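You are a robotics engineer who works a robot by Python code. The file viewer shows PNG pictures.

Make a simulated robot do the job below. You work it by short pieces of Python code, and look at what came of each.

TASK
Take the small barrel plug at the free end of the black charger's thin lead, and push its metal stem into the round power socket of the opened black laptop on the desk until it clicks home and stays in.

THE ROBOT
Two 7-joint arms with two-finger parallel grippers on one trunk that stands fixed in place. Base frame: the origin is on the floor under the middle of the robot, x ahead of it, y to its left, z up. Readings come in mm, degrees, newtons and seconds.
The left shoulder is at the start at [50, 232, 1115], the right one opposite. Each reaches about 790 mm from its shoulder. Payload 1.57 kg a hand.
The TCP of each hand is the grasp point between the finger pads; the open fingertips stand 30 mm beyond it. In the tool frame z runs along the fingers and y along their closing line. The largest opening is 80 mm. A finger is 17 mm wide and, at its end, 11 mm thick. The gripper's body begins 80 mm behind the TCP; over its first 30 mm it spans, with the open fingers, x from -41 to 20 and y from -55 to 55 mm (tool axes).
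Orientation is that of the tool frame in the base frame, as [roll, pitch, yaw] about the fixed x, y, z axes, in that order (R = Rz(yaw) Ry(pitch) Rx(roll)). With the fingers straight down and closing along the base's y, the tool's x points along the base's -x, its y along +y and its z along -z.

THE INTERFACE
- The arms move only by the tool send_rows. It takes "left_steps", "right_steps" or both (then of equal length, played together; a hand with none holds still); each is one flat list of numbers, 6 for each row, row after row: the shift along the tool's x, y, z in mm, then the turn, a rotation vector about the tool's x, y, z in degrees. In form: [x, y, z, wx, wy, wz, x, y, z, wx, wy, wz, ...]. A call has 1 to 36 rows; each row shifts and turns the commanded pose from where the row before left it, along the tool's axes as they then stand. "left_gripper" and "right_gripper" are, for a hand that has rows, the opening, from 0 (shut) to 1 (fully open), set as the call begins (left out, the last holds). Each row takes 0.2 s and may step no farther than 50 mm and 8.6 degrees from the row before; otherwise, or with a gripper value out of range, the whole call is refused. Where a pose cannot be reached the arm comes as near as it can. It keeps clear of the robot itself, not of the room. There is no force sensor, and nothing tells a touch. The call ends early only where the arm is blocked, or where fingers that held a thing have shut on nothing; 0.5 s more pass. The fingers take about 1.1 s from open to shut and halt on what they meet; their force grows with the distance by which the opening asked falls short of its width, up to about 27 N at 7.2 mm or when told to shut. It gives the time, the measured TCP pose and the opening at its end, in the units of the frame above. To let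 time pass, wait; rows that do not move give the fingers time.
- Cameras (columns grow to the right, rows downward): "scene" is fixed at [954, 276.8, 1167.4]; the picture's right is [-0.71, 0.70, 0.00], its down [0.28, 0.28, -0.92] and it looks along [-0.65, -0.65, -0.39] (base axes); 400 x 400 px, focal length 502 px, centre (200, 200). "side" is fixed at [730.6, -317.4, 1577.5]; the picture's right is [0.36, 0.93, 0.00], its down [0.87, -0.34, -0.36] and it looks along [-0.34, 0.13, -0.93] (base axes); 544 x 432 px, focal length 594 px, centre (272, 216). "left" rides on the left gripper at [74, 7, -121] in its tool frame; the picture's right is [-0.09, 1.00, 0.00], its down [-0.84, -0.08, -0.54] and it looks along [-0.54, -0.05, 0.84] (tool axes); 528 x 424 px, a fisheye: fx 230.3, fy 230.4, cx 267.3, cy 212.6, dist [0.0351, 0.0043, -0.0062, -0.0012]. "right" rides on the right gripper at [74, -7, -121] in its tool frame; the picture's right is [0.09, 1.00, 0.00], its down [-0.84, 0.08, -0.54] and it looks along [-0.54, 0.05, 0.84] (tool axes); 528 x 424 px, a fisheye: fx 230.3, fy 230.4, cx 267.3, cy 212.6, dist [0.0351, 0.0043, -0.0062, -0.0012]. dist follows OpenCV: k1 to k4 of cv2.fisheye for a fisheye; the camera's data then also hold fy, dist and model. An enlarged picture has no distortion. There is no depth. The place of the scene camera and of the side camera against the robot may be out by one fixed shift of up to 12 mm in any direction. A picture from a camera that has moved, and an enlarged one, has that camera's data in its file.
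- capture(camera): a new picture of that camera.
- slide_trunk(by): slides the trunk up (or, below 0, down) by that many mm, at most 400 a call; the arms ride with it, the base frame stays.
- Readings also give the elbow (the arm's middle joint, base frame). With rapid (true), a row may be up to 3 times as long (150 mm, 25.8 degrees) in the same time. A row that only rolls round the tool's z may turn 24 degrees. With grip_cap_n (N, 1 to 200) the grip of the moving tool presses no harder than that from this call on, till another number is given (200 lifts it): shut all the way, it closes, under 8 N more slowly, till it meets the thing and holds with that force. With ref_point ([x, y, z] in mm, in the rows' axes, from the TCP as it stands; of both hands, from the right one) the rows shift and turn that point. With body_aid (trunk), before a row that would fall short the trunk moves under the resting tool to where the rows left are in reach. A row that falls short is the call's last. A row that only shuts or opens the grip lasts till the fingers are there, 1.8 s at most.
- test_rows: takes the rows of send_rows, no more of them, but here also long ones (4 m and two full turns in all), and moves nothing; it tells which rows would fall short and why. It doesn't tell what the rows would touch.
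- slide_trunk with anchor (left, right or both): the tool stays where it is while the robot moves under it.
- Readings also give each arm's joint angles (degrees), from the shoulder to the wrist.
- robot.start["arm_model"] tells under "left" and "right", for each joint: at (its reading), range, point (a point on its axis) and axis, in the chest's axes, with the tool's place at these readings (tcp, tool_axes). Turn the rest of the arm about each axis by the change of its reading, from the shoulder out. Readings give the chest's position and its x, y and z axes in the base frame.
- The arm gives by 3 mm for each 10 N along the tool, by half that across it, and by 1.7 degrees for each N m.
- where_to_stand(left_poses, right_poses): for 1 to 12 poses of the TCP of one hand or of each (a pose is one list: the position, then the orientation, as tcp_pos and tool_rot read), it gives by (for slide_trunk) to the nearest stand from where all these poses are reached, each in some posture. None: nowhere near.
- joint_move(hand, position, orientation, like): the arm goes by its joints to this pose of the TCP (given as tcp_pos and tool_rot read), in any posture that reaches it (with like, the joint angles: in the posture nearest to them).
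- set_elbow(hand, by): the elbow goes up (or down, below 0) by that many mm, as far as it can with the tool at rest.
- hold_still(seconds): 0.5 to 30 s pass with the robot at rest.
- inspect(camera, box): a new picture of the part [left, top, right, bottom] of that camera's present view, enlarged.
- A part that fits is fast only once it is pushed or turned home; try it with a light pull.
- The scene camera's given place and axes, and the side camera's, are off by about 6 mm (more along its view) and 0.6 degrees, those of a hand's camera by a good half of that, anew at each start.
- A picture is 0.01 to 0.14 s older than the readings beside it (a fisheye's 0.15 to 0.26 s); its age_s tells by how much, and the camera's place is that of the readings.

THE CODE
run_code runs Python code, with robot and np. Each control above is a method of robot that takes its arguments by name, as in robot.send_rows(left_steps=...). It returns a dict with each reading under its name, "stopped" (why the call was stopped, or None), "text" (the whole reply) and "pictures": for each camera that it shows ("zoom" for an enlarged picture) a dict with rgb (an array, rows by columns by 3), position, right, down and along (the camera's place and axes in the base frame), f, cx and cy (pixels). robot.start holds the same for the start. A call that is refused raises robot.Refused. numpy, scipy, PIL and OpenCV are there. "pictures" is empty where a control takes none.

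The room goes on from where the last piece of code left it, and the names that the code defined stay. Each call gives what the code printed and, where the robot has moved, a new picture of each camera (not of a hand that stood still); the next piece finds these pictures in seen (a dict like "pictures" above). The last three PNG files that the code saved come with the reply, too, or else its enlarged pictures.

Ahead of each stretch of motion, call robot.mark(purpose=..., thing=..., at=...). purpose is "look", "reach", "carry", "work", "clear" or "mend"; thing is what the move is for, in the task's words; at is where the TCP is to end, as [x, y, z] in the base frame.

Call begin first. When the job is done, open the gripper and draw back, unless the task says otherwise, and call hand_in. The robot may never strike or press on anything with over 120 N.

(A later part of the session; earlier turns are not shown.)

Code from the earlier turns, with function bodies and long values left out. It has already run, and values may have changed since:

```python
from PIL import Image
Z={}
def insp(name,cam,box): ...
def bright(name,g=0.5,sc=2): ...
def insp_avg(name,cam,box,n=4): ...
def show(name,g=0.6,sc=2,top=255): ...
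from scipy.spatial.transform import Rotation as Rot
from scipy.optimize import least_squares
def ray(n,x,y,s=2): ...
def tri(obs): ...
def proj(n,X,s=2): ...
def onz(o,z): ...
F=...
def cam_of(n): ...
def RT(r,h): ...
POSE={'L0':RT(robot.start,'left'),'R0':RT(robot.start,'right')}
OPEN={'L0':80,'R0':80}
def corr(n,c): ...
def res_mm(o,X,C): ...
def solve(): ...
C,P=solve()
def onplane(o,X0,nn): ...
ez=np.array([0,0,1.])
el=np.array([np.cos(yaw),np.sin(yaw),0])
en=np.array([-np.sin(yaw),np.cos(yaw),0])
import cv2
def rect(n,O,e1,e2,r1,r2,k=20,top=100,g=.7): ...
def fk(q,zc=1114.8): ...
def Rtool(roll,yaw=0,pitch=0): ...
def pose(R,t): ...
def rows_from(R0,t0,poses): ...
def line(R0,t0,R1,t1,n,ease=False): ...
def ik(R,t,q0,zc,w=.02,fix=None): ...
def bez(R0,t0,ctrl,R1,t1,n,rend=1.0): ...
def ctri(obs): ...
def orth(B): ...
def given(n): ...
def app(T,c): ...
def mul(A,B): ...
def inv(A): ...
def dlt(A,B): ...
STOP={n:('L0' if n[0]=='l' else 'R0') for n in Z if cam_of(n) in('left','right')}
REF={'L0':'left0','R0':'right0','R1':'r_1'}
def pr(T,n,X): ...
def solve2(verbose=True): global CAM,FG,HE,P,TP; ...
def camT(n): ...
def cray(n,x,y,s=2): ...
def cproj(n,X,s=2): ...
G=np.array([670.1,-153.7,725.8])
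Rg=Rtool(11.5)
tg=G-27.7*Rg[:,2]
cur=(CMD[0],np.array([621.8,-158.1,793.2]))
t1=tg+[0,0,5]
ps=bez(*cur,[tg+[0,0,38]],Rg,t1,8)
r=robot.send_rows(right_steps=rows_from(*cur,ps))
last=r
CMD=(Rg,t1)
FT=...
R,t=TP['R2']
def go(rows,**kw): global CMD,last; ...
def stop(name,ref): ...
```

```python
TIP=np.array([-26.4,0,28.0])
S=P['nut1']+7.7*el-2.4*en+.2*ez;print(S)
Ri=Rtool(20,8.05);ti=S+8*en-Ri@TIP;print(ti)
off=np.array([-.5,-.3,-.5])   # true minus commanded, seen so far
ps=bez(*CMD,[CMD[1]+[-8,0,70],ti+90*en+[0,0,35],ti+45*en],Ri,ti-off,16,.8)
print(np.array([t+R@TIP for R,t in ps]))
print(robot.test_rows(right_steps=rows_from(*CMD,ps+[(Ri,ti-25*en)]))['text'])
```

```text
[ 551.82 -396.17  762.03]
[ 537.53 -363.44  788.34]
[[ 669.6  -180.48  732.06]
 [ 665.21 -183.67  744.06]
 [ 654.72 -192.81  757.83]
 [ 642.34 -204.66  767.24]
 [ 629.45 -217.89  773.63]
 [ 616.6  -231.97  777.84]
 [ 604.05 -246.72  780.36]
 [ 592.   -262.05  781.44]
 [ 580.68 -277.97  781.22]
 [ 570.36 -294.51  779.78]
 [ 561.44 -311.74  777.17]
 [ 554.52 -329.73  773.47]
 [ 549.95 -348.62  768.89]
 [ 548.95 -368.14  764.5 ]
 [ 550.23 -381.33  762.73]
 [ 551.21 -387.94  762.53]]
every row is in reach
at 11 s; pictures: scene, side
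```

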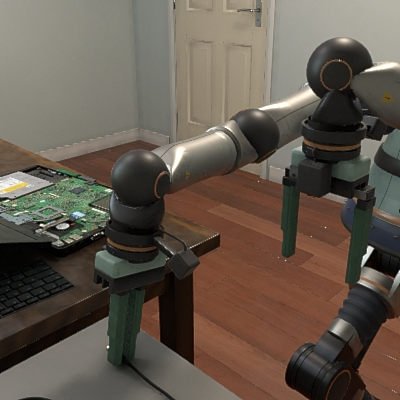

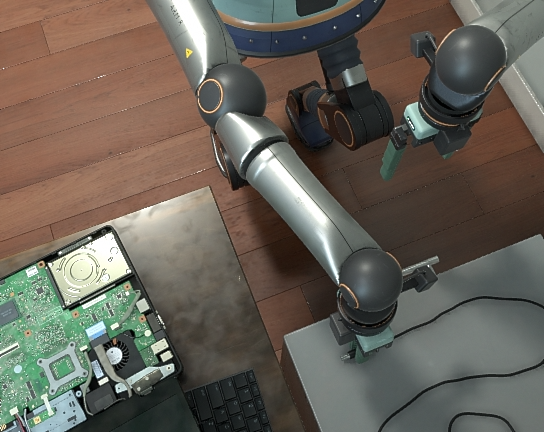

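```python
robot.mark(purpose='carry',thing='barrel plug',at=[float(v) for v in ti])
ps=bez(*CMD,[CMD[1]+[-8,0,70],ti+90*en+[0,0,35],ti+45*en],Ri,ti-off,19,.8)
go(np.array(rows_from(*CMD,ps)).reshape(-1,6))
stop('R4','r_4')
insp_avg('sc_4','scene',[70,222,130,282],4);show('sc_4',0.55,2.5,200)
insp_avg('sd_4','side',[140,300,200,360],4);show('sd_4',0.6,2,220)
insp_avg('r_4','right',[232,153,302,223],6);show('r_4',0.7,2,200)
```

```text
stopped None tcp [539.4, -363.5, 787.8] [160.4, 0.1, 97.9] open 9.6 cmd [ 538.03 -363.14  788.84  160.     -0.     98.05] q [56.6, 50.8, -34.1, 88.6, -118.3, 97.2, -77.3] chest [-0.3, 0.7, 960.6]
sc_4 (400, 400, 3) 3347.3 866.7 -146.7 std 0.711015277745096
sd_4 (432, 544, 3) 4272.9 1006.4 -604.8 std 0.6329957741754569
r_4 (528, 528, 3) 1690.3 266.1 450.2 std 3.506357482300506
at 16 s; pictures: scene, right, side, sc_4.png, sd_4.png, r_4.png
```

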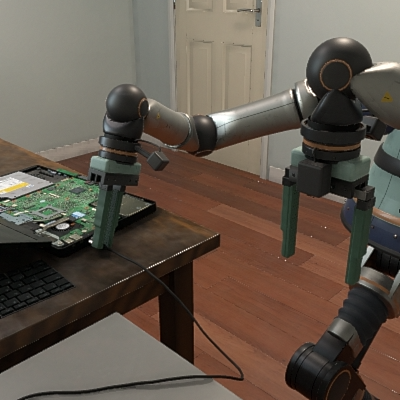

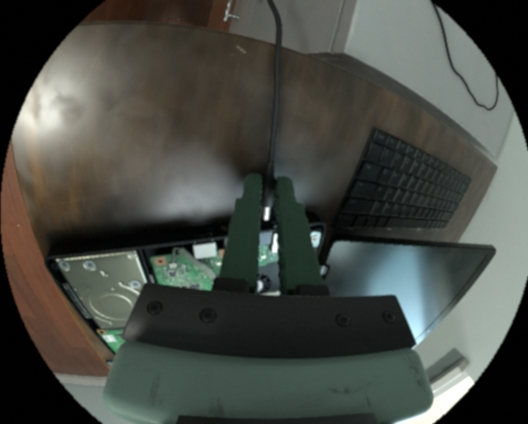

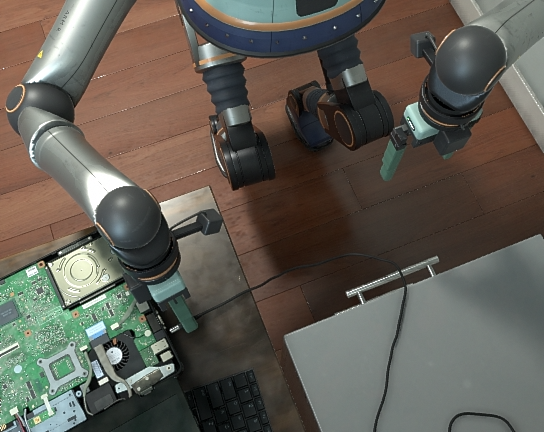

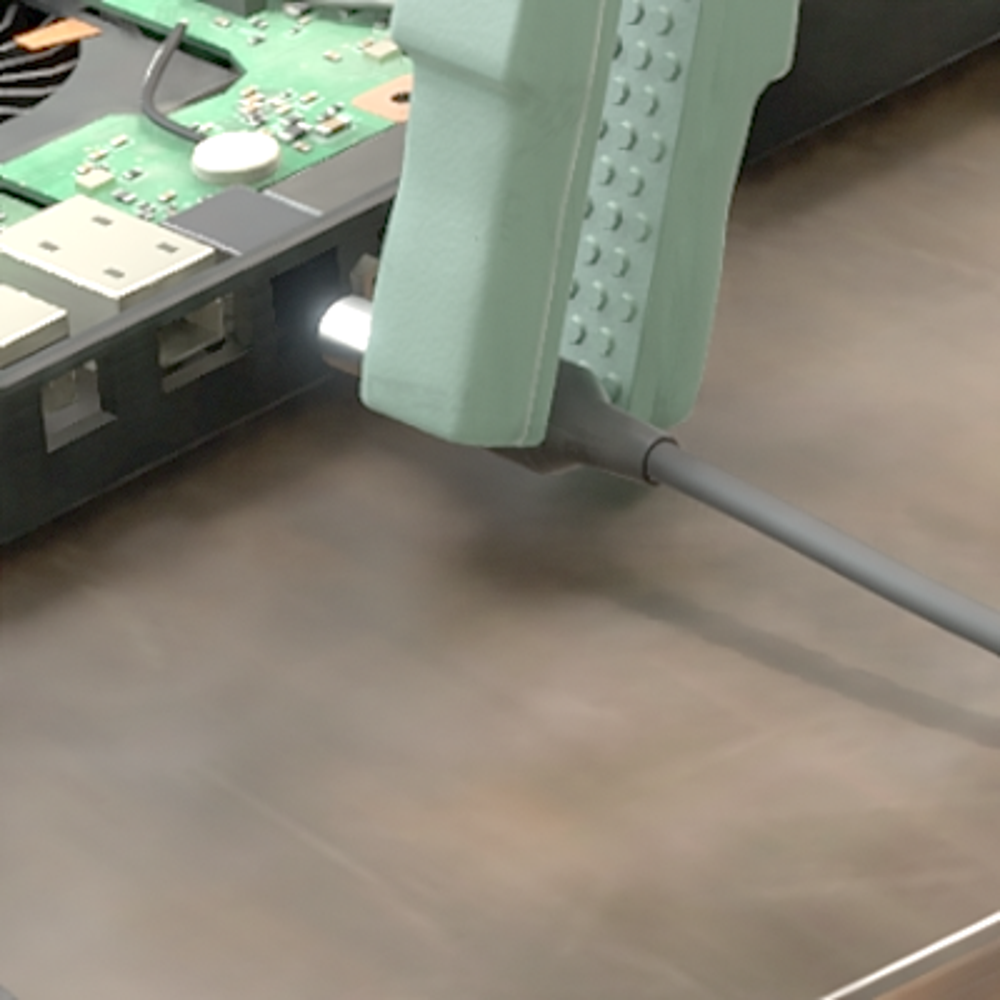

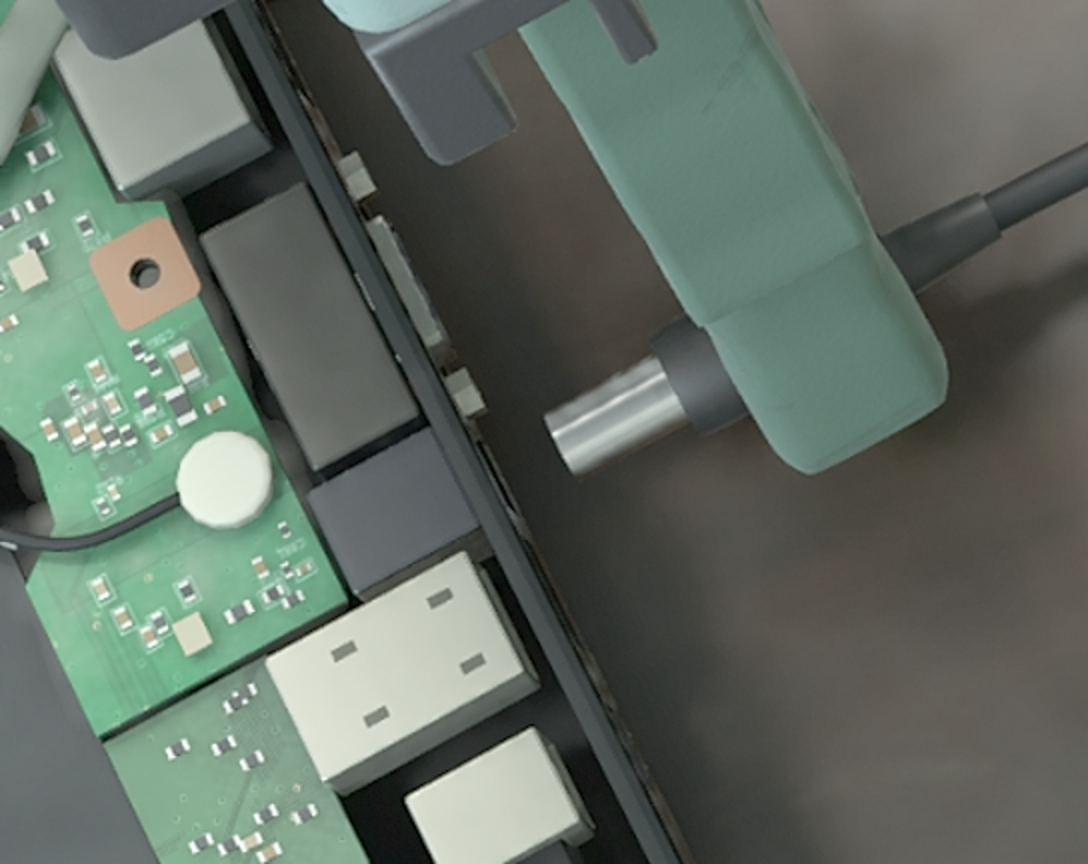

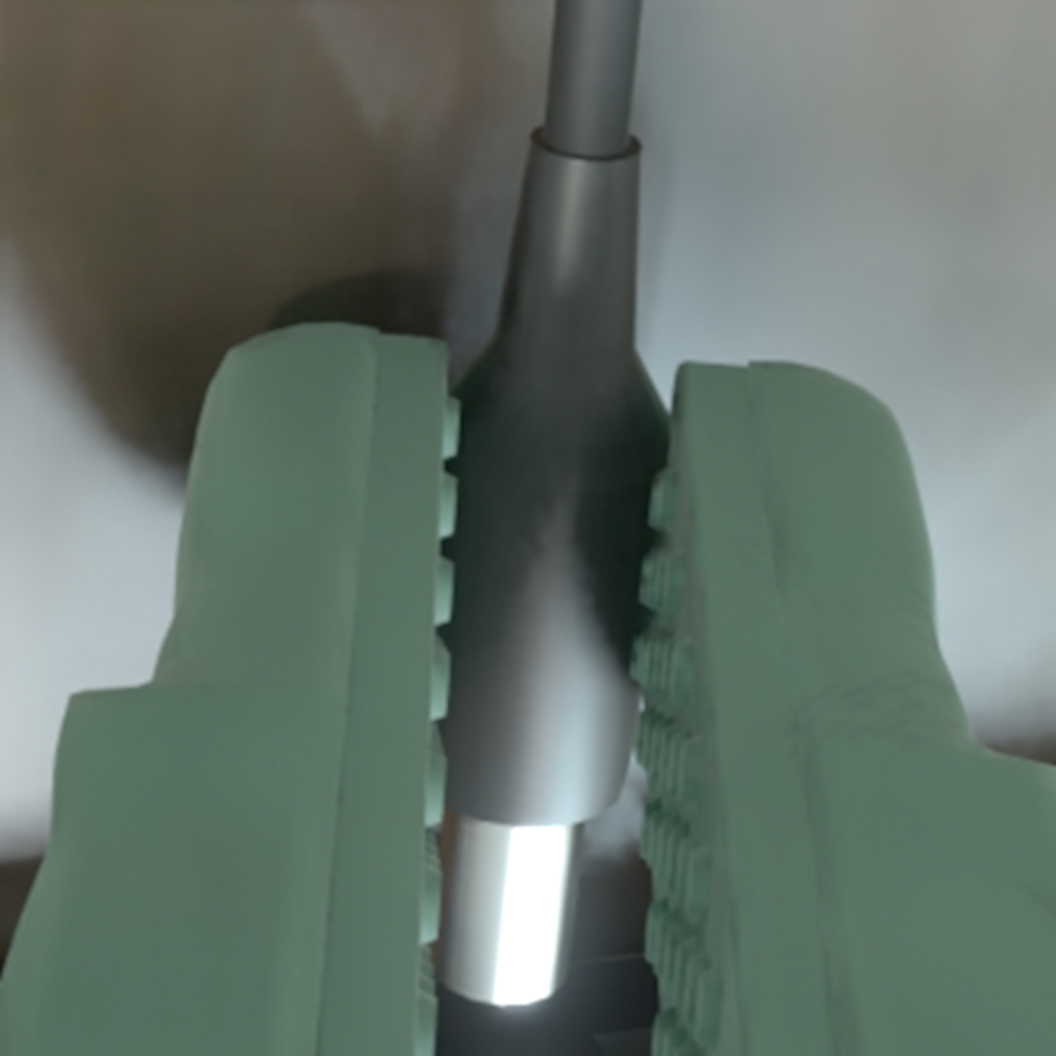

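```python
rr=robot.capture(camera='left');print(rr['text'])
POSE['L4']=RT(last,'left');OPEN['L4']=80;STOP['l_4']='L4';REF['L4']='l_4'
def fish(T,X):
    v=(np.array(X)-T[1])@T[0];r=np.hypot(v[0],v[1]);th=np.arctan2(r,v[2]);k=[0.0351,0.0043,-0.0062,-0.0012]
    td=th*(1+sum(k[i]*th**(2*i+2) for i in range(4)));return np.array([267.3,212.6])+230.3*td*v[:2]/r
u=fish(mul(POSE['L4'],HE['left']),S+15*en);print(u)
insp_avg('l_4','left',[int(u[0]-18),int(u[1]-22),int(u[0]+18),int(u[1]+22)],10);show('l_4',0.55,2,200)
insp_avg('r_4b','right',[240,200,296,256],10);show('r_4b',0.55,2,200);STOP['r_4b']='R4'
insp_avg('r_4c','right',[140,200,345,300],6);show('r_4c',0.65,2,220);STOP['r_4c']='R4'
```

```text
taken
[ 55.71 228.19]
l_4 (528, 528, 3) 1325.7 1961.0 132.2 std 2.4715187817879283
r_4b (528, 528, 3) 1969.7 257.9 129.7 std 2.6702329701949226
r_4c (528, 528, 3) 524.8 335.8 164.4 std 1.6377920065531273
at 16 s; pictures: l_4.png, r_4b.png, r_4c.png
```

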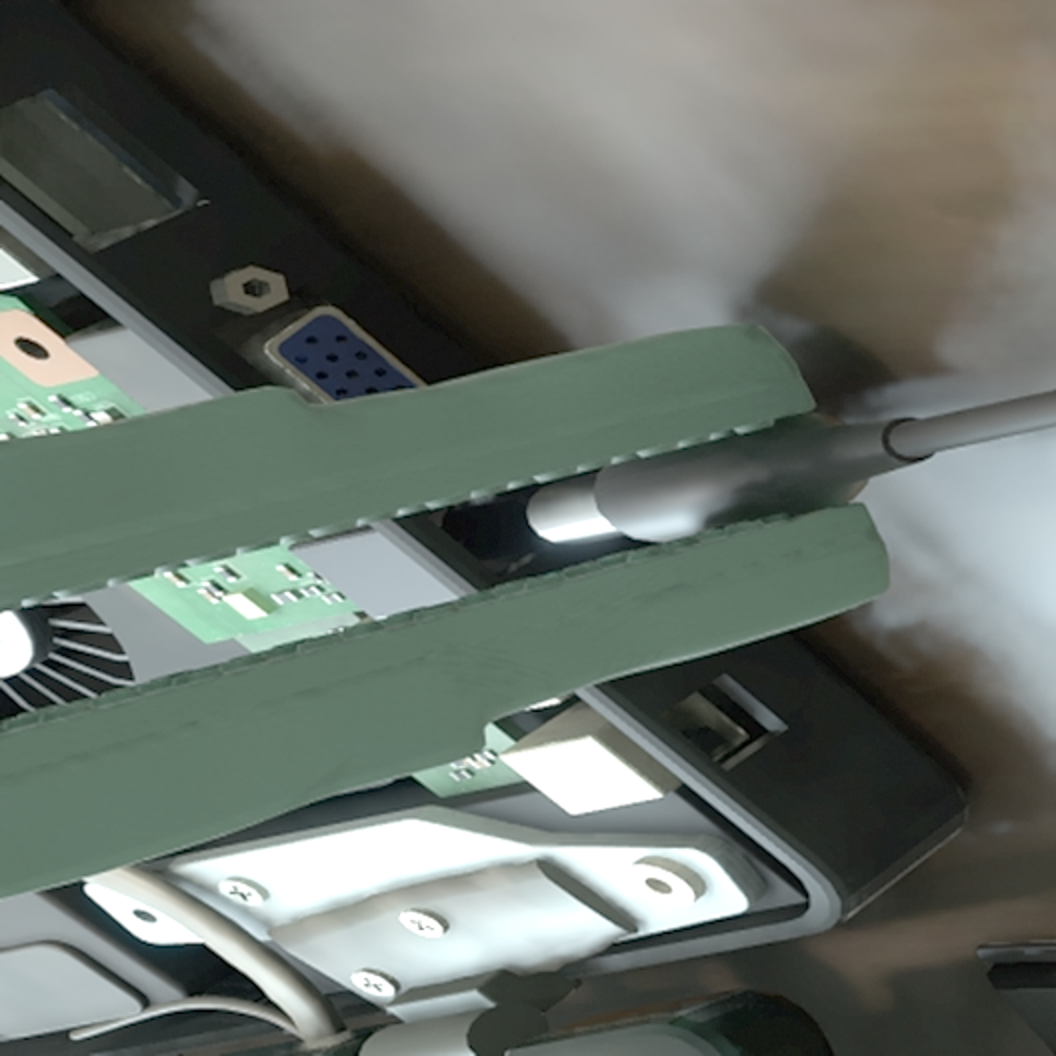

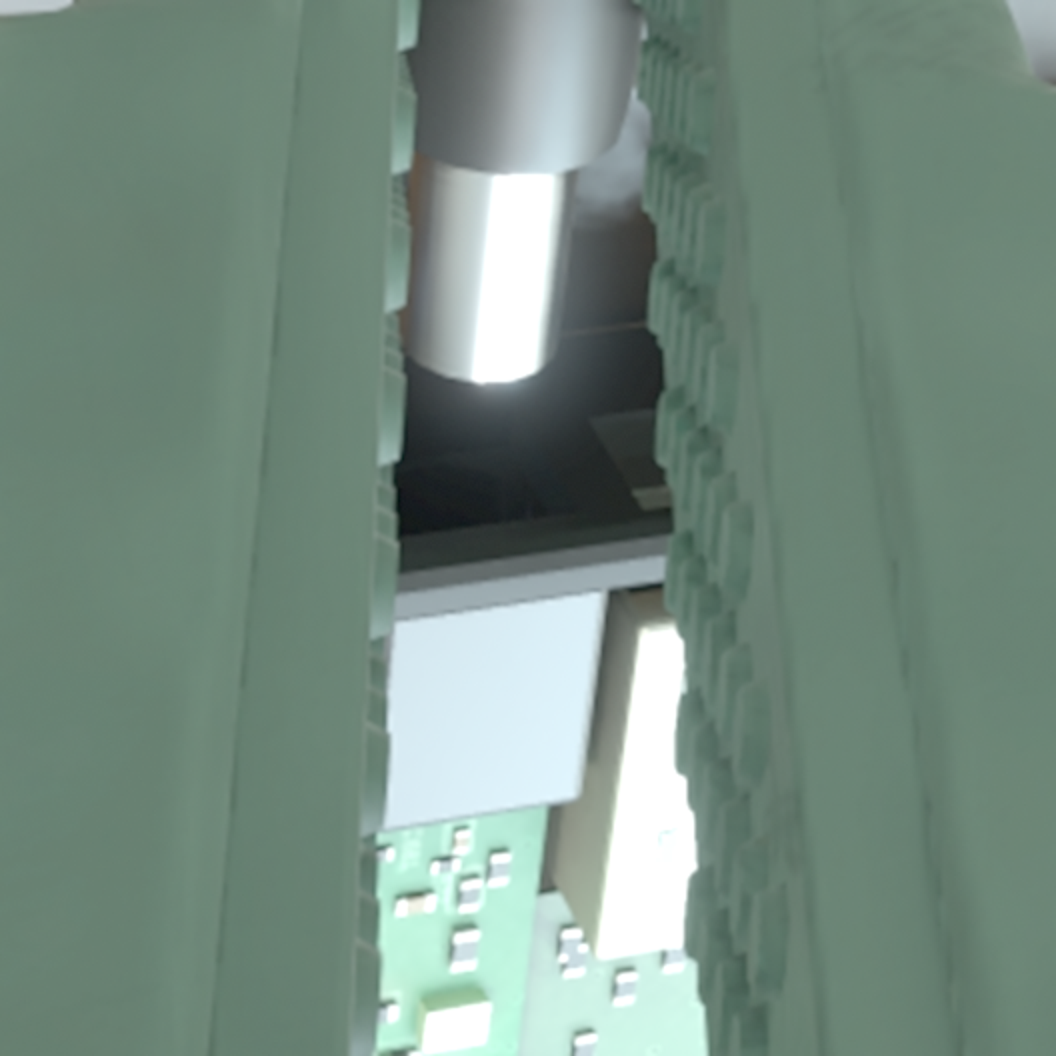

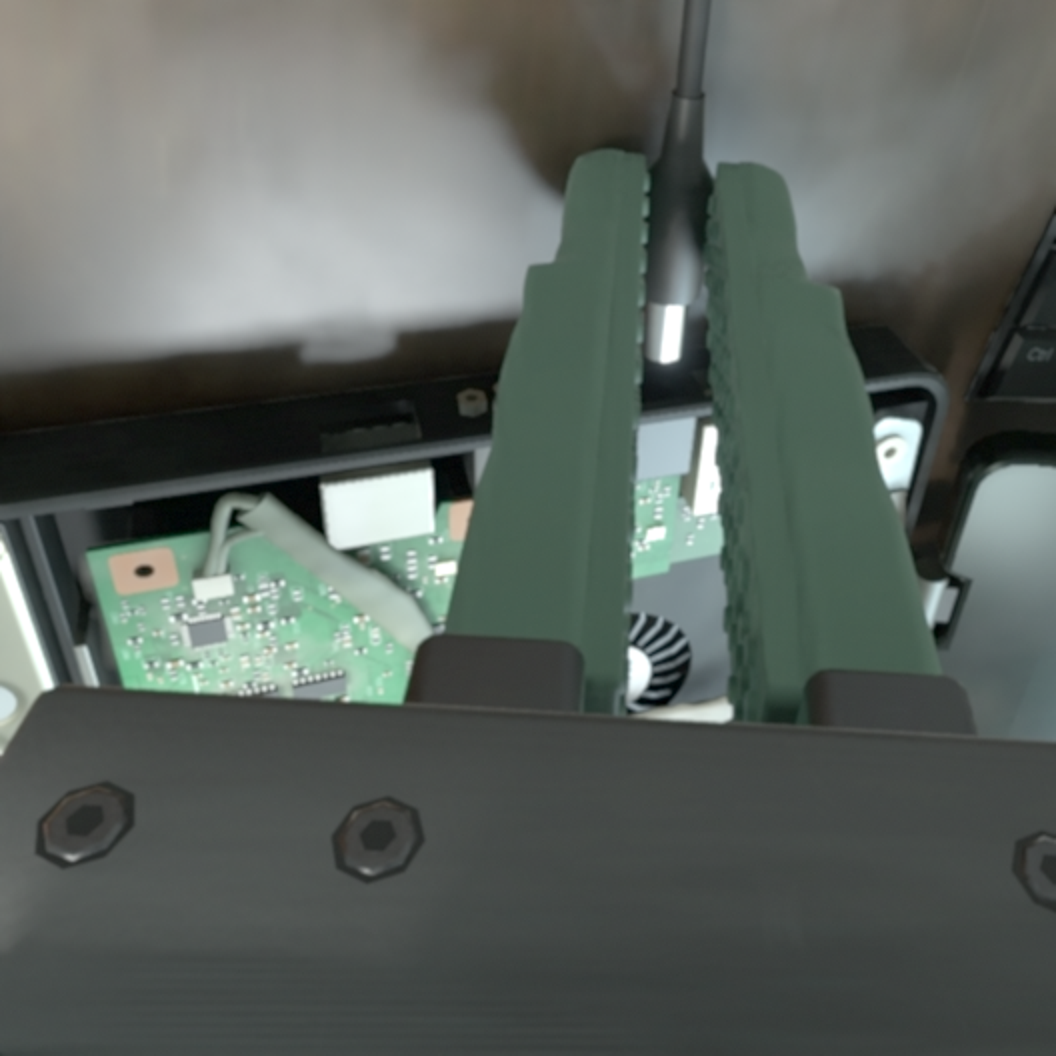

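```python
F['pad']+=[('l_4',31,349),('sd_4',145,273)];F['nut2']+=[('l_4',256,288),('r_4c',472,398)];F['hinge']+=[('l_4',658,885),('r_4c',889,452)];F['hb']+=[('l_4',145,916)]
F['pad2']+=[('r_4c',144,571)];F['u1']+=[('r_4b',665,837),('sd_4',344,651),('sc_4',102,220,2.5)]
F['u2']+=[('sd_4',440,598),('sc_4',167,247,2.5)];F['u3']+=[('sd_4',472,663),('sc_4',114,272,2.5)];F['u4']+=[('sd_4',376,716),('sc_4',49,245,2.5)]
F['blkA']=[('r_4b',580,797),('sd_s',407,648),('sc_s',135,252),('l_s',493,696)]
F['blkB']=[('sd_s',324,477),('sc_s',278,177),('l_s',436,624),('l_4',291,548)]
F['tail4']=[('r_4',586,142),('sd_4',991,214),('sc_4',661,461,2.5),('l_4',908,440)]
OPEN['R4']=9.2
FT+=[('R4',1,-1,('l_4',817,411,2)),('R4',1,1,('l_4',861,502,2)),('R4',1,-1,('r_4',447,340,2)),('R4',1,1,('r_4',679,361,2)),('R4',1,1,('sc_4',543,444,2.5))]
solve2()
S=P['nut1']+7.7*el-2.4*en+.2*ez
L=np.array([el,en,ez])
for k in ['blkA','blkB','tail4','nut1','nut2']:print(k,L@(P[k]-S))
def ring(im,rad,k=20,col=(255,0,0),c=(0,0)):
    h,w=im.shape[:2]
    for a in np.radians(np.arange(0,360,10)):
        cv2.circle(im,(int(round(w/2-.5+k*(c[0]+rad*np.cos(a)))),int(round(h/2-.5+k*(c[1]+rad*np.sin(a))))),1,col,-1)
    return im
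def sq(im,hw,k=20):
    h,w=im.shape[:2]
    for a in np.linspace(-hw,hw,7):
        for x,y in [(a,hw),(a,-hw),(hw,a),(-hw,a)]:cv2.circle(im,(int(round(w/2-.5+k*x)),int(round(h/2-.5+k*y))),1,(255,0,0),-1)
    return im
V=[('sc_s2',35),('l_s2',22),('l_4',25),('r_4b',25)]
r1=np.hstack([sq(rect(n,S,-el,-ez,(-8,8),(-8,8),top=t,g=.9),4.45) for n,t in V])
r2=np.hstack([ring(rect(n,S-2.4*en,-el,-ez,(-8,8),(-8,8),top=t*.7,g=.9),3.8) for n,t in V])
Image.fromarray(np.vstack([r1,r2])).save('rect.png')
```

```text
scene [-2.16  4.18 -4.63 -0.15  0.37  0.46] [0.87 0.82 0.85 0.06 0.06 0.06]
side [ 5.12 -0.45 -5.65 -0.48  0.19  0.12] [1.21 1.49 0.89 0.11 0.08 0.05]
left [-3.59  1.78 -5.2  -0.34 -0.07 -0.16] [0.29 0.37 0.55 0.09 0.07 0.07]
right [-0.75  0.87 -0.13  0.12  0.06  0.01] [0.21 0.33 0.35 0.09 0.07 0.07]
fing [ 8.2   0.86 29.96]
L0 [ 473.99    3.62 1025.44  179.94    0.02 -179.96] [ 0.31 -0.88  0.76 -0.06 -0.02 -0.04]
R0 [ 287.64 -375.41  981.13 -179.98   -0.03 -179.99] [-0.44 -0.01 -0.13  0.02  0.03 -0.01]
R1 [ 621.46 -158.34  793.    168.09    0.1    90.09] [ 0.47 -0.73  0.35 -0.01  0.09  0.03]
R2 [ 664.11 -154.1   757.11  168.41    0.02   90.03] [ 0.3   0.36  0.27 -0.09 -0.01 -0.03]
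R3 [ 664.97 -152.9   753.27  168.56    0.12   90.06] [-0.2   0.25  0.08 -0.04 -0.   -0.06]
R4 [ 539.02 -364.    788.11  160.41    0.07   97.82] [-0.44 -0.32 -0.44  0.01  0.    0.09]
L4 [ 474.38    4.08  870.39 -179.99    0.03 -179.99] [-0.68 -0.12 -0.19  0.01 -0.03 -0.01]
[('R0', 'sc_rf', 0.3), ('R0', 'sc_rf', 0.3), ('R0', 'sc_rf', 0.1), ('R0', 'sd_rf', 0.6), ('R0', 'sd_rf', 0.3), ('R0', 'r_lap', 0.4), ('R0', 'r_lap', 0.6), ('R0', 'r_f', 0.3), ('R0', 'r_f', 1.8), ('L0', 'sc_lf1', 0.5), ('L0', 'sc_lf1', 0.2), ('L0', 'sc_lf2', 0.5), ('L0', 'sd_lf', 0.5), ('L0', 'sd_lf', 0.4), ('L0', 'sd_lf', 0.7), ('L0', 'l_p', 1.1), ('L0', 'l_p', 0.7), ('L0', 'l_p', 0.6), ('L0', 'l_p', 0.1), ('R1', 'sc_1', 0.5), ('R1', 'sc_1', 0.4), ('R1', 'sc_1', 0.6), ('R1', 'sd_1', 0.7), ('R1', 'sd_1', 0.7), ('R1', 'r_1', 0.4), ('R1', 'r_1', 0.3), ('R2', 'sc_2', 1.4), ('R2', 'sc_2', 2.4), ('R2', 'sc_2', 3.2), ('R2', 'r_2', 0.9), ('R2', 'r_2', 1.0), ('R4', 'l_4', 0.9), ('R4', 'l_4', 0.8), ('R4', 'r_4', 1.4), ('R4', 'r_4', 2.0), ('R4', 'sc_4', 0.7)]
pad [ 523.12 -420.92  766.16] [0.33 0.44 0.2  0.06 0.39 0.21]
hinge [ 600.23 -406.49  770.91] [0.41 0.48 0.46 0.54 0.34 0.27]
nut1 [ 544.15 -395.08  761.57] [0.16 0.42]
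nut2 [ 520.43 -398.5   761.51] [0.82 0.08 0.36 0.31]
u1 [ 564.92 -413.47  769.34] [0.08 0.16 0.3  0.32 3.9  0.25 0.78]
u2 [ 563.55 -403.58  769.42] [0.01 0.15 0.05 0.31 0.02 0.35]
u3 [ 570.45 -402.61  769.49] [0.06 0.23 0.17 0.17 0.08 0.34]
u4 [ 571.87 -412.48  769.51] [0.52 0.13 0.26 0.17 0.12 0.4 ]
tip [ 670.   -180.19  725.  ] [0.3  1.23]
tail [ 670.   -134.23  725.5 ] [0.39 0.03 0.4  1.38 0.08 1.06]
h1 [ 391.47 -430.08  767.56] [0.16 0.47 0.07 0.22]
h2 [ 414.65 -429.47  767.63] [0.58 0.1  0.56 0.24]
h3 [ 448.7  -451.68  767.69] [0.4  0.18 0.1  0.16]
pad2 [ 471.86 -427.38  766.  ] [0.32 0.57 0.04 0.06 0.13]
pad3 [ 395.63 -532.2   766.83] [0.58 0.63 0.15 0.36]
pad4 [ 483.3  -505.04  765.98] [0.19 0.2  0.34]
pad5 [ 484.63 -572.43  766.22] [0.21 0.11 0.34]
cpu [ 565.7  -513.54  768.37] [1.24 0.6  0.16]
hb [ 600.98 -475.93  769.72] [0.16 0.33 0.21 0.21 0.14]
hl [ 569.59 -114.36  622.16] [0.98 0.48]
hr [569.88  53.33 621.71] [0.35 0.18]
cab [ 610.06 -243.22  718.99] [0.55 0.11 0.5 ]
desk [ 358.93 -267.61  747.63] [0.95 0.53 0.82 0.82]
scr [ 513.21 -275.11  750.  ] [0.2  0.46 0.35]
shoulder [ 669.98 -148.17  725.31] [2.91 0.23 0.37]
blkA [ 560.07 -410.94  768.39] [0.31 0.22 4.85 0.31]
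blkB [ 549.5  -412.37  768.39] [0.31 0.78 0.96 1.72]
tail4 [ 546.03 -343.78  760.85] [0.15 0.28 0.5  0.57]
blkA [  5.86 -15.53   6.62]
blkB [ -4.81 -15.47   6.62]
tail4 [ 1.3  52.94 -0.92]
nut1 [-7.7  2.4 -0.2]
nut2 [-31.67   2.31  -0.26]
at 16 s; pictures: rect.png
```

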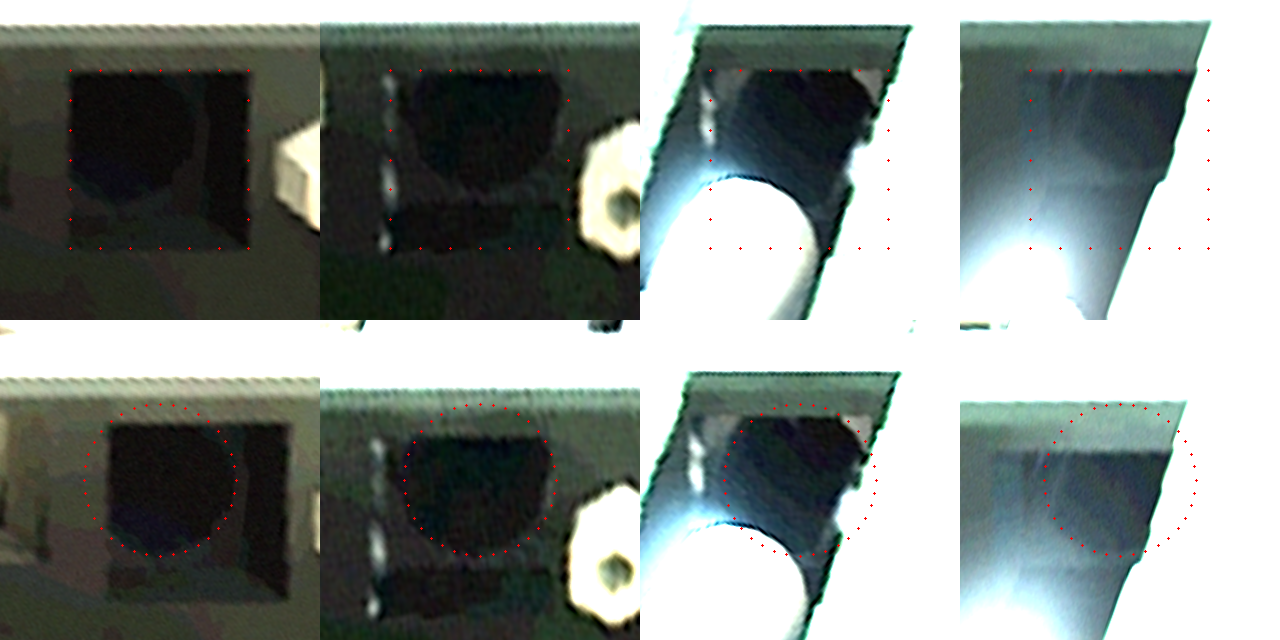

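```python
def fit_tip(rim,cen,x0,ax=en):
    def f(x):
        X=S+L.T@x[:3];r=[np.linalg.norm(onplane(o,X,ax)-X)-x[3] for o in rim]
        for o in cen:
            a,d=cray(*o);r+=list(2*np.cross(X-a,d))
        return np.array(r)
    s=least_squares(f,np.r_[x0,3.5]);print('tip',s.x,'res',s.fun);return s.x
rim=[('r_4b',*p) for p in [(430,368),(473,382),(505,383),(535,374),(553,356)]]+[('sc_4',*p,2.5) for p in [(319,335),(324,314),(338,299)]]+[('l_4',*p) for p in [(528,510),(531,528),(541,539),(534,493)]]
x=fit_tip(rim,[('sd_4',560,445)],[1,8,0])
T4=S+L.T@x[:3]
ax=(P['tail4']-T4);print(np.linalg.norm(ax));ax/=np.linalg.norm(ax);print('axis deg',np.degrees(L@ax))
R,t=TP['R4'];print('in tool',R.T@(T4-t),R.T@(P['tail4']-t))
r1=np.hstack([ring(rect(n,T4,-el,-ez,(-6,6),(-6,6),k=30,top=255,g=.6),3.5,30) for n in ['sc_4','l_4','r_4b']])
Image.fromarray(r1).save('rect.png')
PROF=[(0,3.5),(6,3.5),(12,3.5),(12,5.5),(17,5.5),(32,5.5),(36,3.1),(46,2.4)]
def overlay(n,T,ax,s=2,g=.6):
    im=cv2.resize((np.clip(Z[n]['rgb']/220,0,1)**g*255).astype(np.uint8),None,fx=s,fy=s,interpolation=cv2.INTER_CUBIC)
    a=np.cross(ax,ez);a/=np.linalg.norm(a);b=np.cross(ax,a)
    for h,rad in PROF:
        for an in np.radians(np.arange(0,360,12)):
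            u=cproj(n,T+h*ax+rad*(a*np.cos(an)+b*np.sin(an)),s);cv2.circle(im,(int(u[0]),int(u[1])),1,(255,0,0),-1)
    Image.fromarray(im).save(n+'_o.png')
overlay('sd_4',T4,ax);overlay('l_4',T4,ax)
```

```text
tip [ 1.17  6.92 -0.49  3.51] res [-0.09 -0.05  0.04  0.03 -0.    0.09  0.19  0.02 -0.27 -0.14  0.05  0.13 -0.02  0.23 -0.02]
46.02388449641233
axis deg [ 0.16 57.29 -0.54]
in tool [-26.91   0.14  28.57] [19.11 -0.   28.92]
at 16 s; pictures: rect.png, sd_4_o.png, l_4_o.png
```

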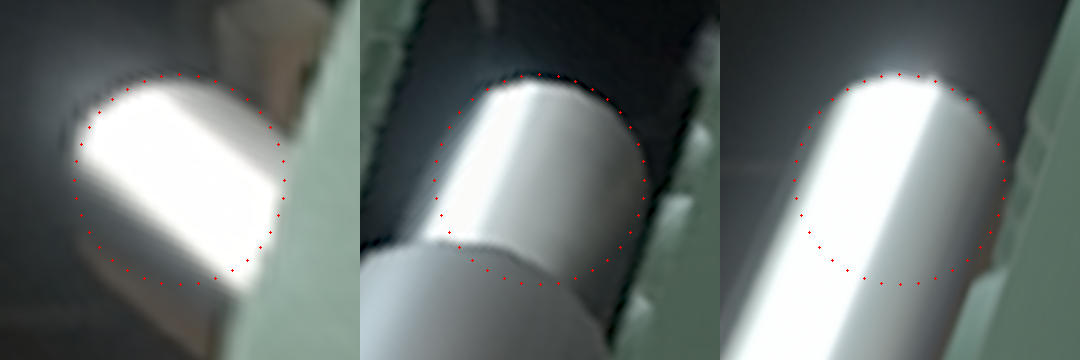

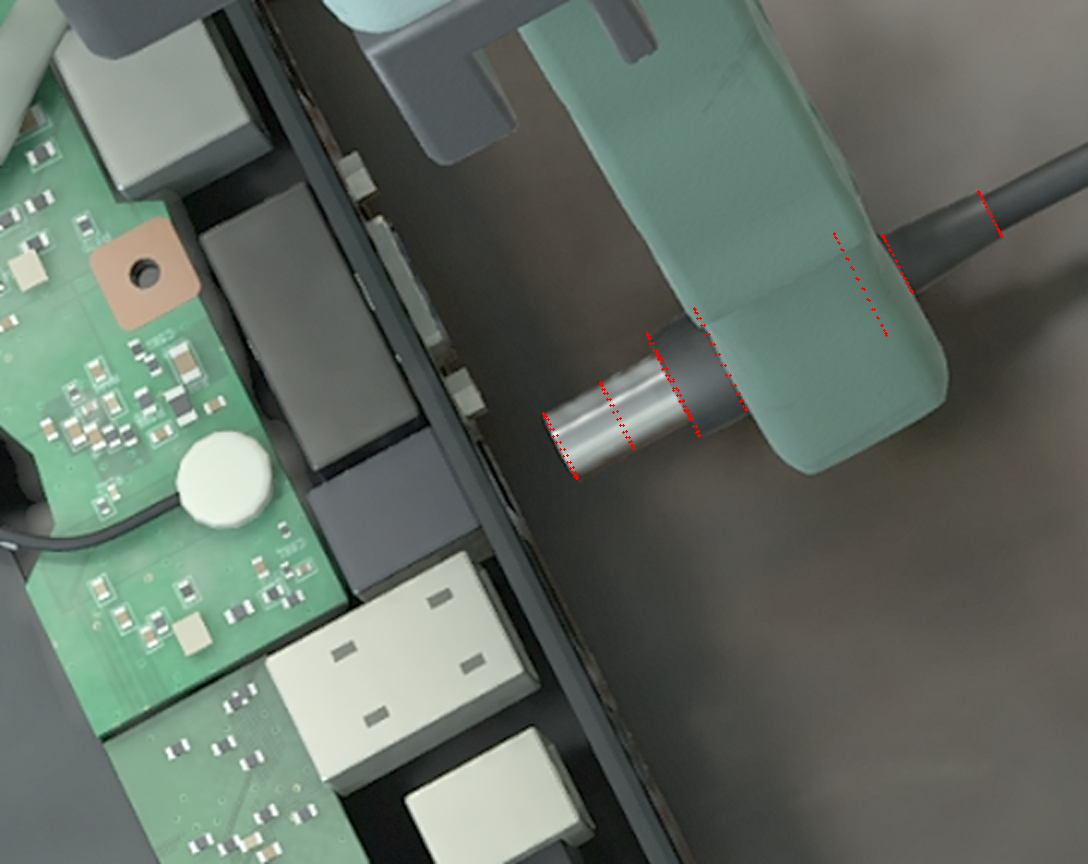

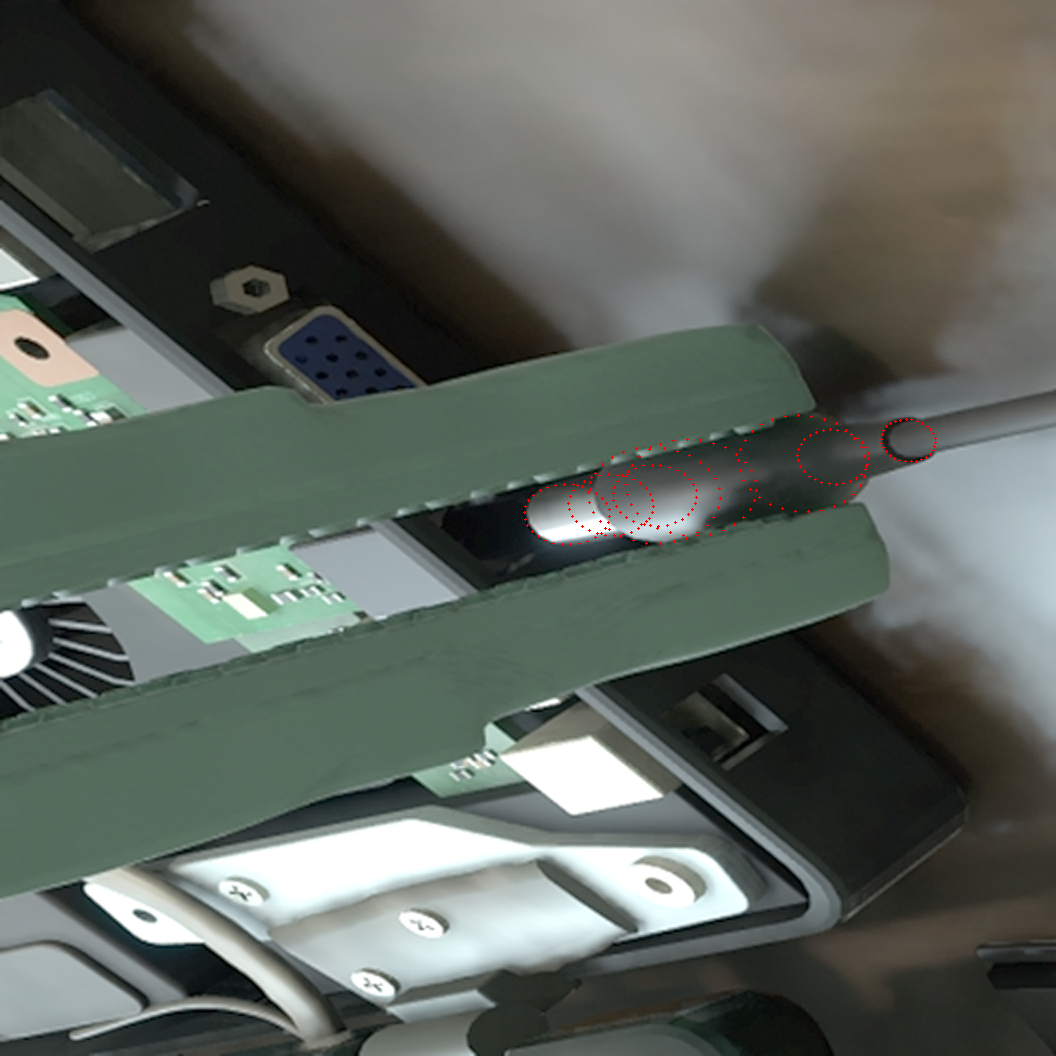

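```python
TIP=np.array([-26.9,.1,28.6])
def mv(d,n=3,w=(0,0,0),**kw):
    # d,w in socket axes (along wall, outward, up); turn about the plug's tip
    R,t=CMD;tip=t+R@TIP;R1=Rot.from_rotvec(L.T@np.radians(w)).as_matrix()@R
    t1=tip+L.T@np.array(d,float)-R1@TIP
    return go(np.array(rows_from(R,t,line(R,t,R1,t1,n))).reshape(-1,6),**kw)
def look(k):
    stop('R%d'%k,'r_%d'%k);STOP['r_%db'%k]='R%d'%k
    POSE['L%d'%k]=RT(last,'left');OPEN['L%d'%k]=80;STOP['l_%d'%k]='L%d'%k;REF['L%d'%k]='l_%d'%k
    insp_avg('sc_%d'%k,'scene',[70,222,130,282],4)
    insp_avg('sd_%d'%k,'side',[140,300,200,360],4)
    insp_avg('r_%d'%k,'right',[232,153,302,223],6)
    insp_avg('r_%db'%k,'right',[240,200,296,256],6)
    insp_avg('l_%d'%k,'left',[37,206,73,250],6)
robot.mark(purpose='work',thing='barrel plug into the power socket',at=[float(v) for v in S-12*en-Ri@TIP])
mv([-1.15,-6,.6],3,(.4,0,0))
look(5)
show('sd_5',.6,2,220);show('l_5',.55,2,200);show('r_5',.7,2,200)
```

```text
stopped None tcp [538.4, -370.2, 788.0] [160.0, -0.2, 98.0] open 9.6 cmd [ 537.75 -369.43  789.62  160.     -0.4    98.05] q [56.2, 51.7, -33.6, 88.4, -117.7, 96.5, -78.1] chest [-0.3, 0.7, 960.6]
sc_5 (400, 400, 3) 3347.3 866.7 -146.7 std 0.6331758960299356
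sd_5 (432, 544, 3) 4272.9 1006.4 -604.8 std 0.6321452929678926
r_5 (528, 528, 3) 1690.3 266.1 450.2 std 2.4023124826091284
r_5b (528, 528, 3) 1969.7 257.9 129.7 std 3.5320949669080397
l_5 (528, 528, 3) 1325.7 1961.0 132.2 std 1.7428207836797198
at 17 s; pictures: scene, right, side, sd_5.png, l_5.png, r_5.png
```

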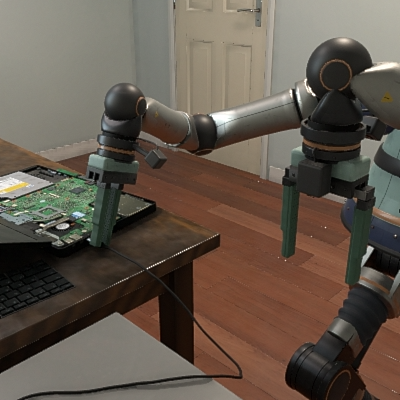

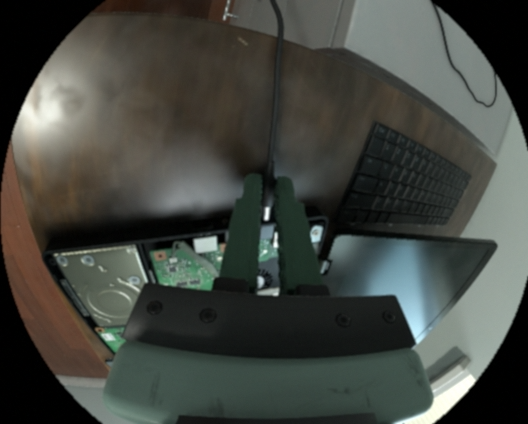

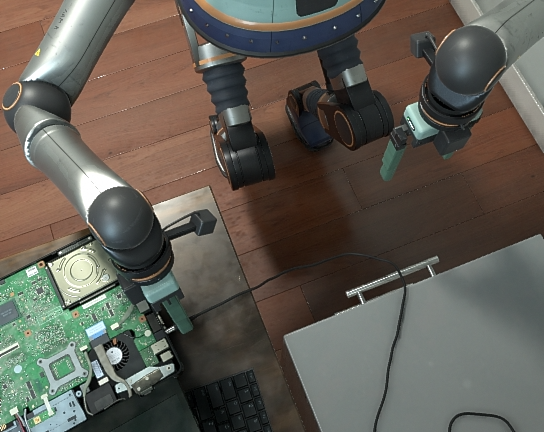

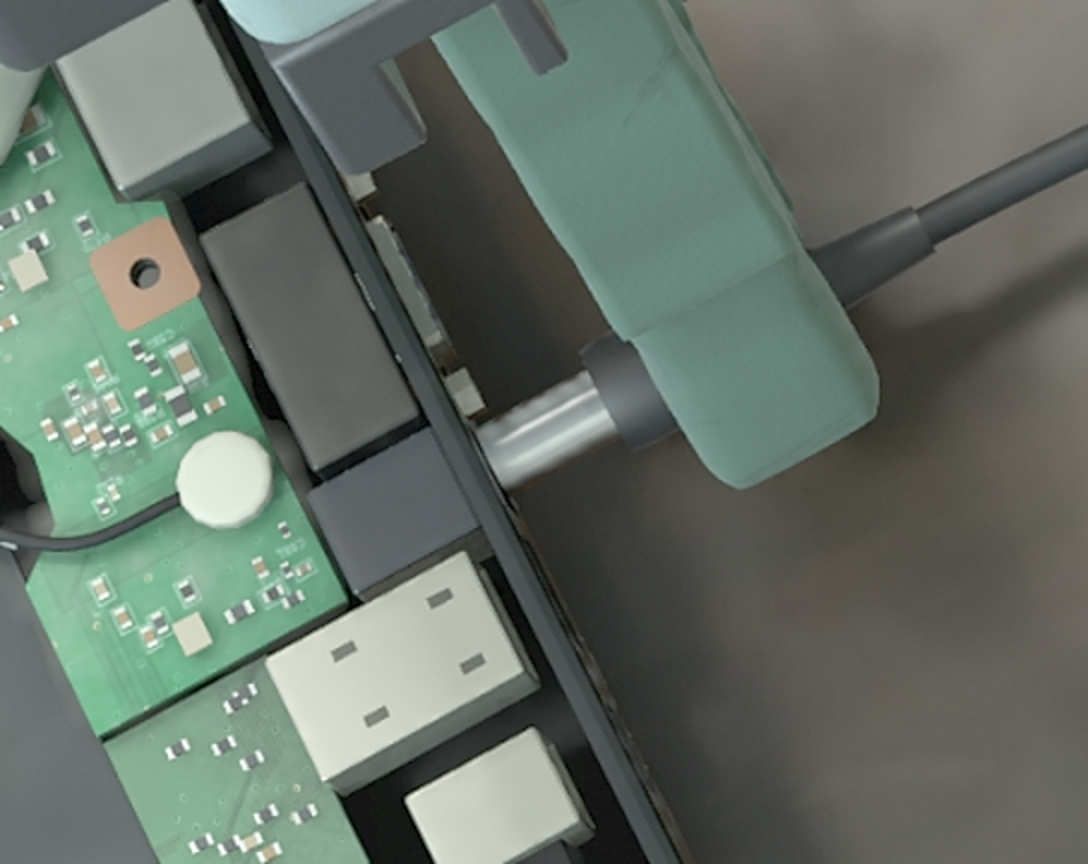

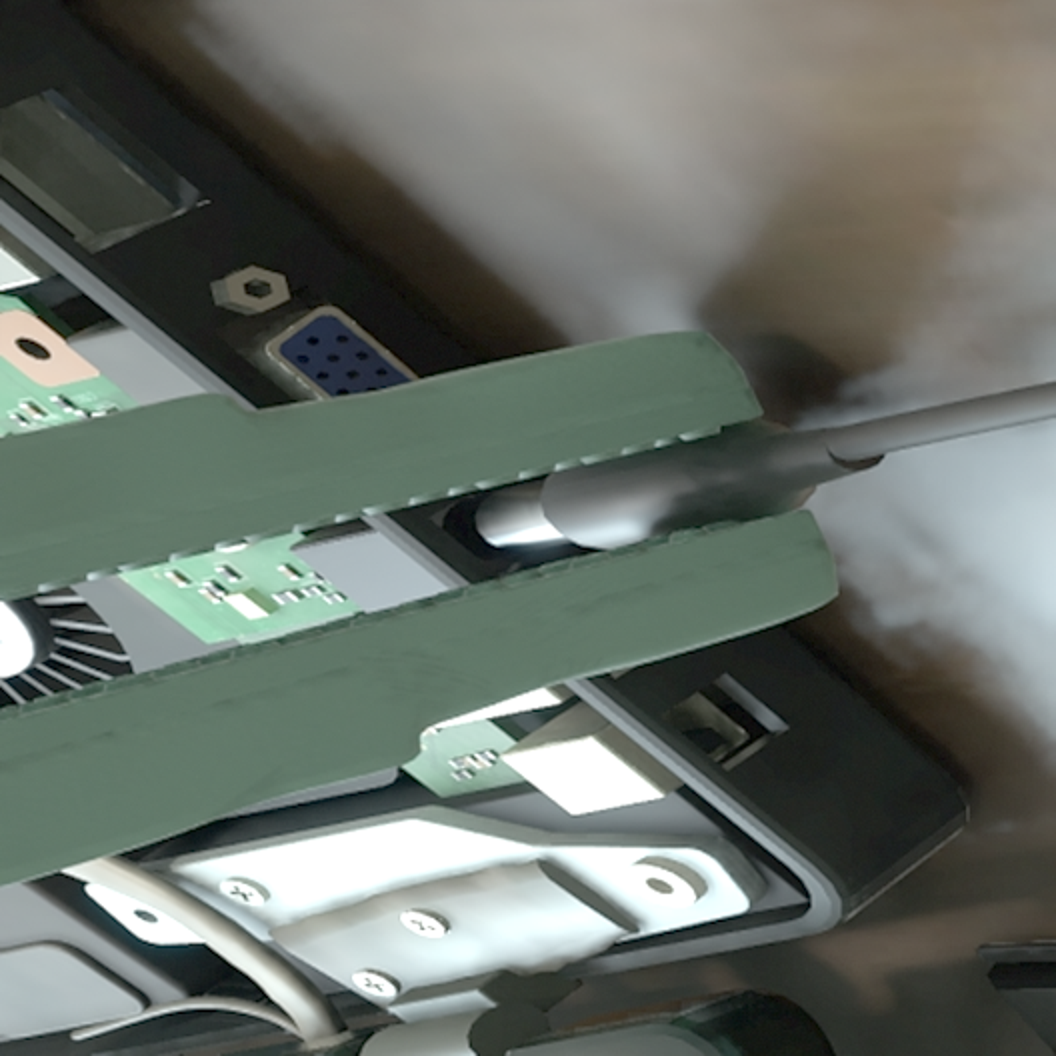

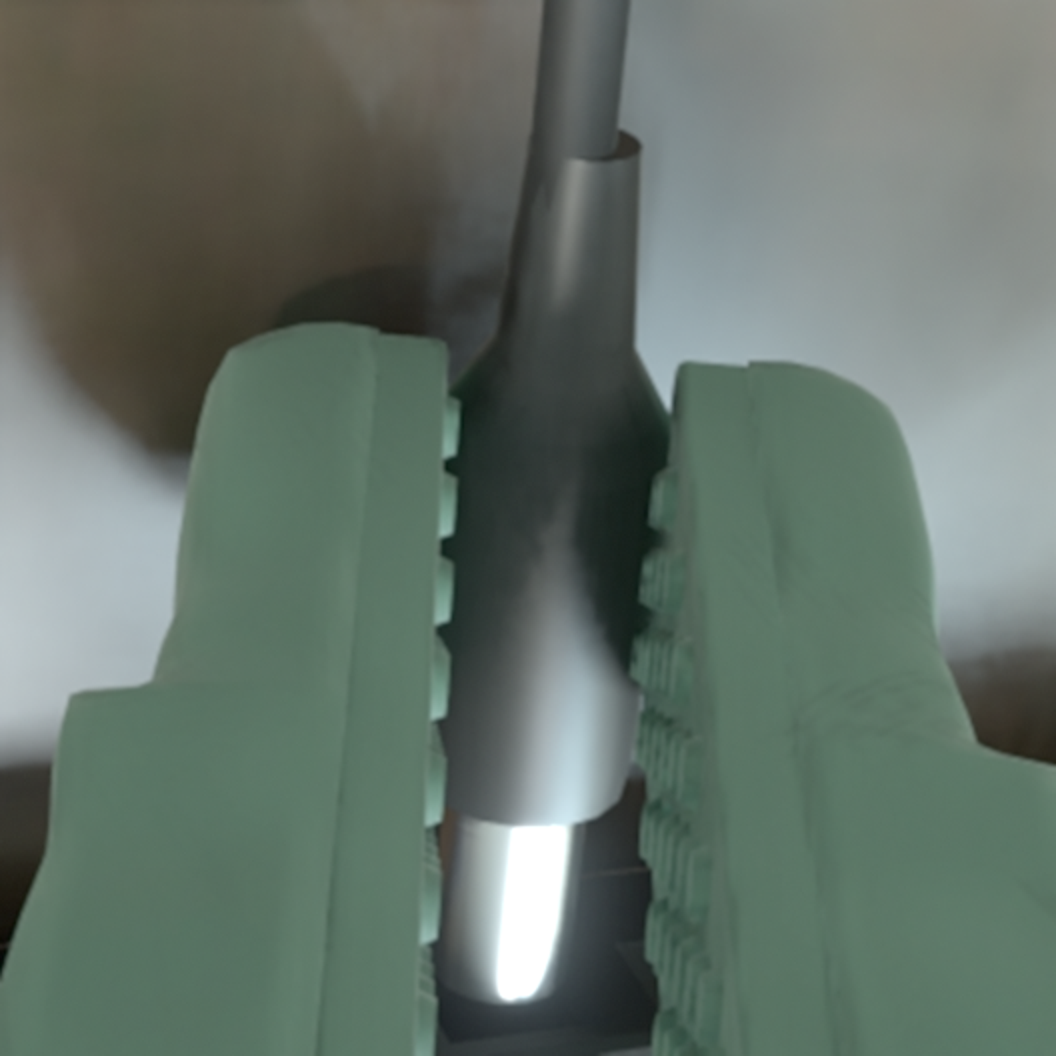

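```python
from scipy.optimize import minimize
from scipy.ndimage import map_coordinates,gaussian_filter
def match(n0,n1,poly,d0,s=2,rad=5):
    a=gaussian_filter(np.sqrt(Z[n0]['rgb'].mean(2)),.7);b=gaussian_filter(np.sqrt(Z[n1]['rgb'].mean(2)),.7)
    m=np.zeros(a.shape,np.uint8);cv2.fillPoly(m,[(np.array(poly)/s).astype(np.int32)],1);yy,xx=np.nonzero(m)
    ga=np.gradient(a);gb=np.gradient(b);va=np.r_[ga[0][yy,xx],ga[1][yy,xx]];va/=np.linalg.norm(va)
    def f(d):
        vb=np.concatenate([map_coordinates(g,[yy+d[1],xx+d[0]],order=1) for g in gb]);return -va@vb/np.linalg.norm(vb)
    c=min(([d0[0]+i,d0[1]+j] for i in range(-rad,rad+1) for j in range(-rad,rad+1)),key=f)
    o=minimize(f,c,method='Nelder-Mead',options=dict(xatol=.01,fatol=1e-6,initial_simplex=[c,np.add(c,[.5,0]),np.add(c,[0,.5])]));return o.x,-o.fun
def box(x0,y0,x1,y1):return [(x0,y0),(x1,y0),(x1,y1),(x0,y1)]
R4=TP['R4']
PATCH={'sd':([(770,440),(930,360),(960,410),(800,490)],2,R4[1]+R4[0]@[0,15,30]),
 'sc':([(350,385),(460,420),(550,420),(550,452),(450,455),(350,415)],2.5,R4[1]+R4[0]@[3,14,30]),
 'l':([(780,495),(870,490),(900,580),(800,630),(760,600)],2,R4[1]+R4[0]@[8,10,28])}
LAP={'sd':(box(60,440,420,800),2),'sc':(box(10,100,220,330),2.5),'l':(box(200,820,760,1000),2)}
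def track(k,guess,rad=5):
    obs=[]
    for c,(poly,s,X) in PATCH.items():
        n0,n1=c+'_4',c+'_%d'%k;u0=cproj(n0,X,1)
        dl,ql=match(n0,n1,LAP[c][0],[0,0],LAP[c][1],rad)
        d,q=match(n0,n1,poly,cproj(n0,X+L.T@guess,1)-u0,s,rad);print(c,'finger',d,round(q,2),'laptop',dl,round(ql,2))
        if c=='l':d=d-dl
        obs.append((n0,X,u0+d))
    o=least_squares(lambda x:np.concatenate([(cproj(n,X+L.T@x,1)-u) for n,X,u in obs]),guess)
    print('hand moved',o.x,'res',o.fun,'-> tip',L@(T4-S)+o.x);return o.x
d5=track(5,np.array([-1.15,-6,.6]))
T5=T4+L.T@d5
STOP['l_5']='L4'
r1=np.hstack([ring(rect(n,T5,-el,-ez,(-7,7),(-7,7),k=30,top=255,g=.45),3.5,30) for n in ['sc_5','l_5']])
Image.fromarray(r1).save('rect.png')
show('sc_5',.55,2.5,200);show('r_5b',.55,2,200)
```

```text
sd finger [-34.56   7.32] 0.98 laptop [-0.01  0.01] 1.0
sc finger [-12.6 -13.8] 0.96 laptop [0.01 0.  ] 1.0
l finger [-26.87   3.48] 0.89 laptop [0.53 0.04] 0.99
hand moved [-1.36 -6.02  0.76] res [ 2.58  1.32 -0.21  2.1  -3.13 -1.24] -> tip [-0.19  0.89  0.27]
at 17 s; pictures: rect.png, sc_5.png, r_5b.png
```

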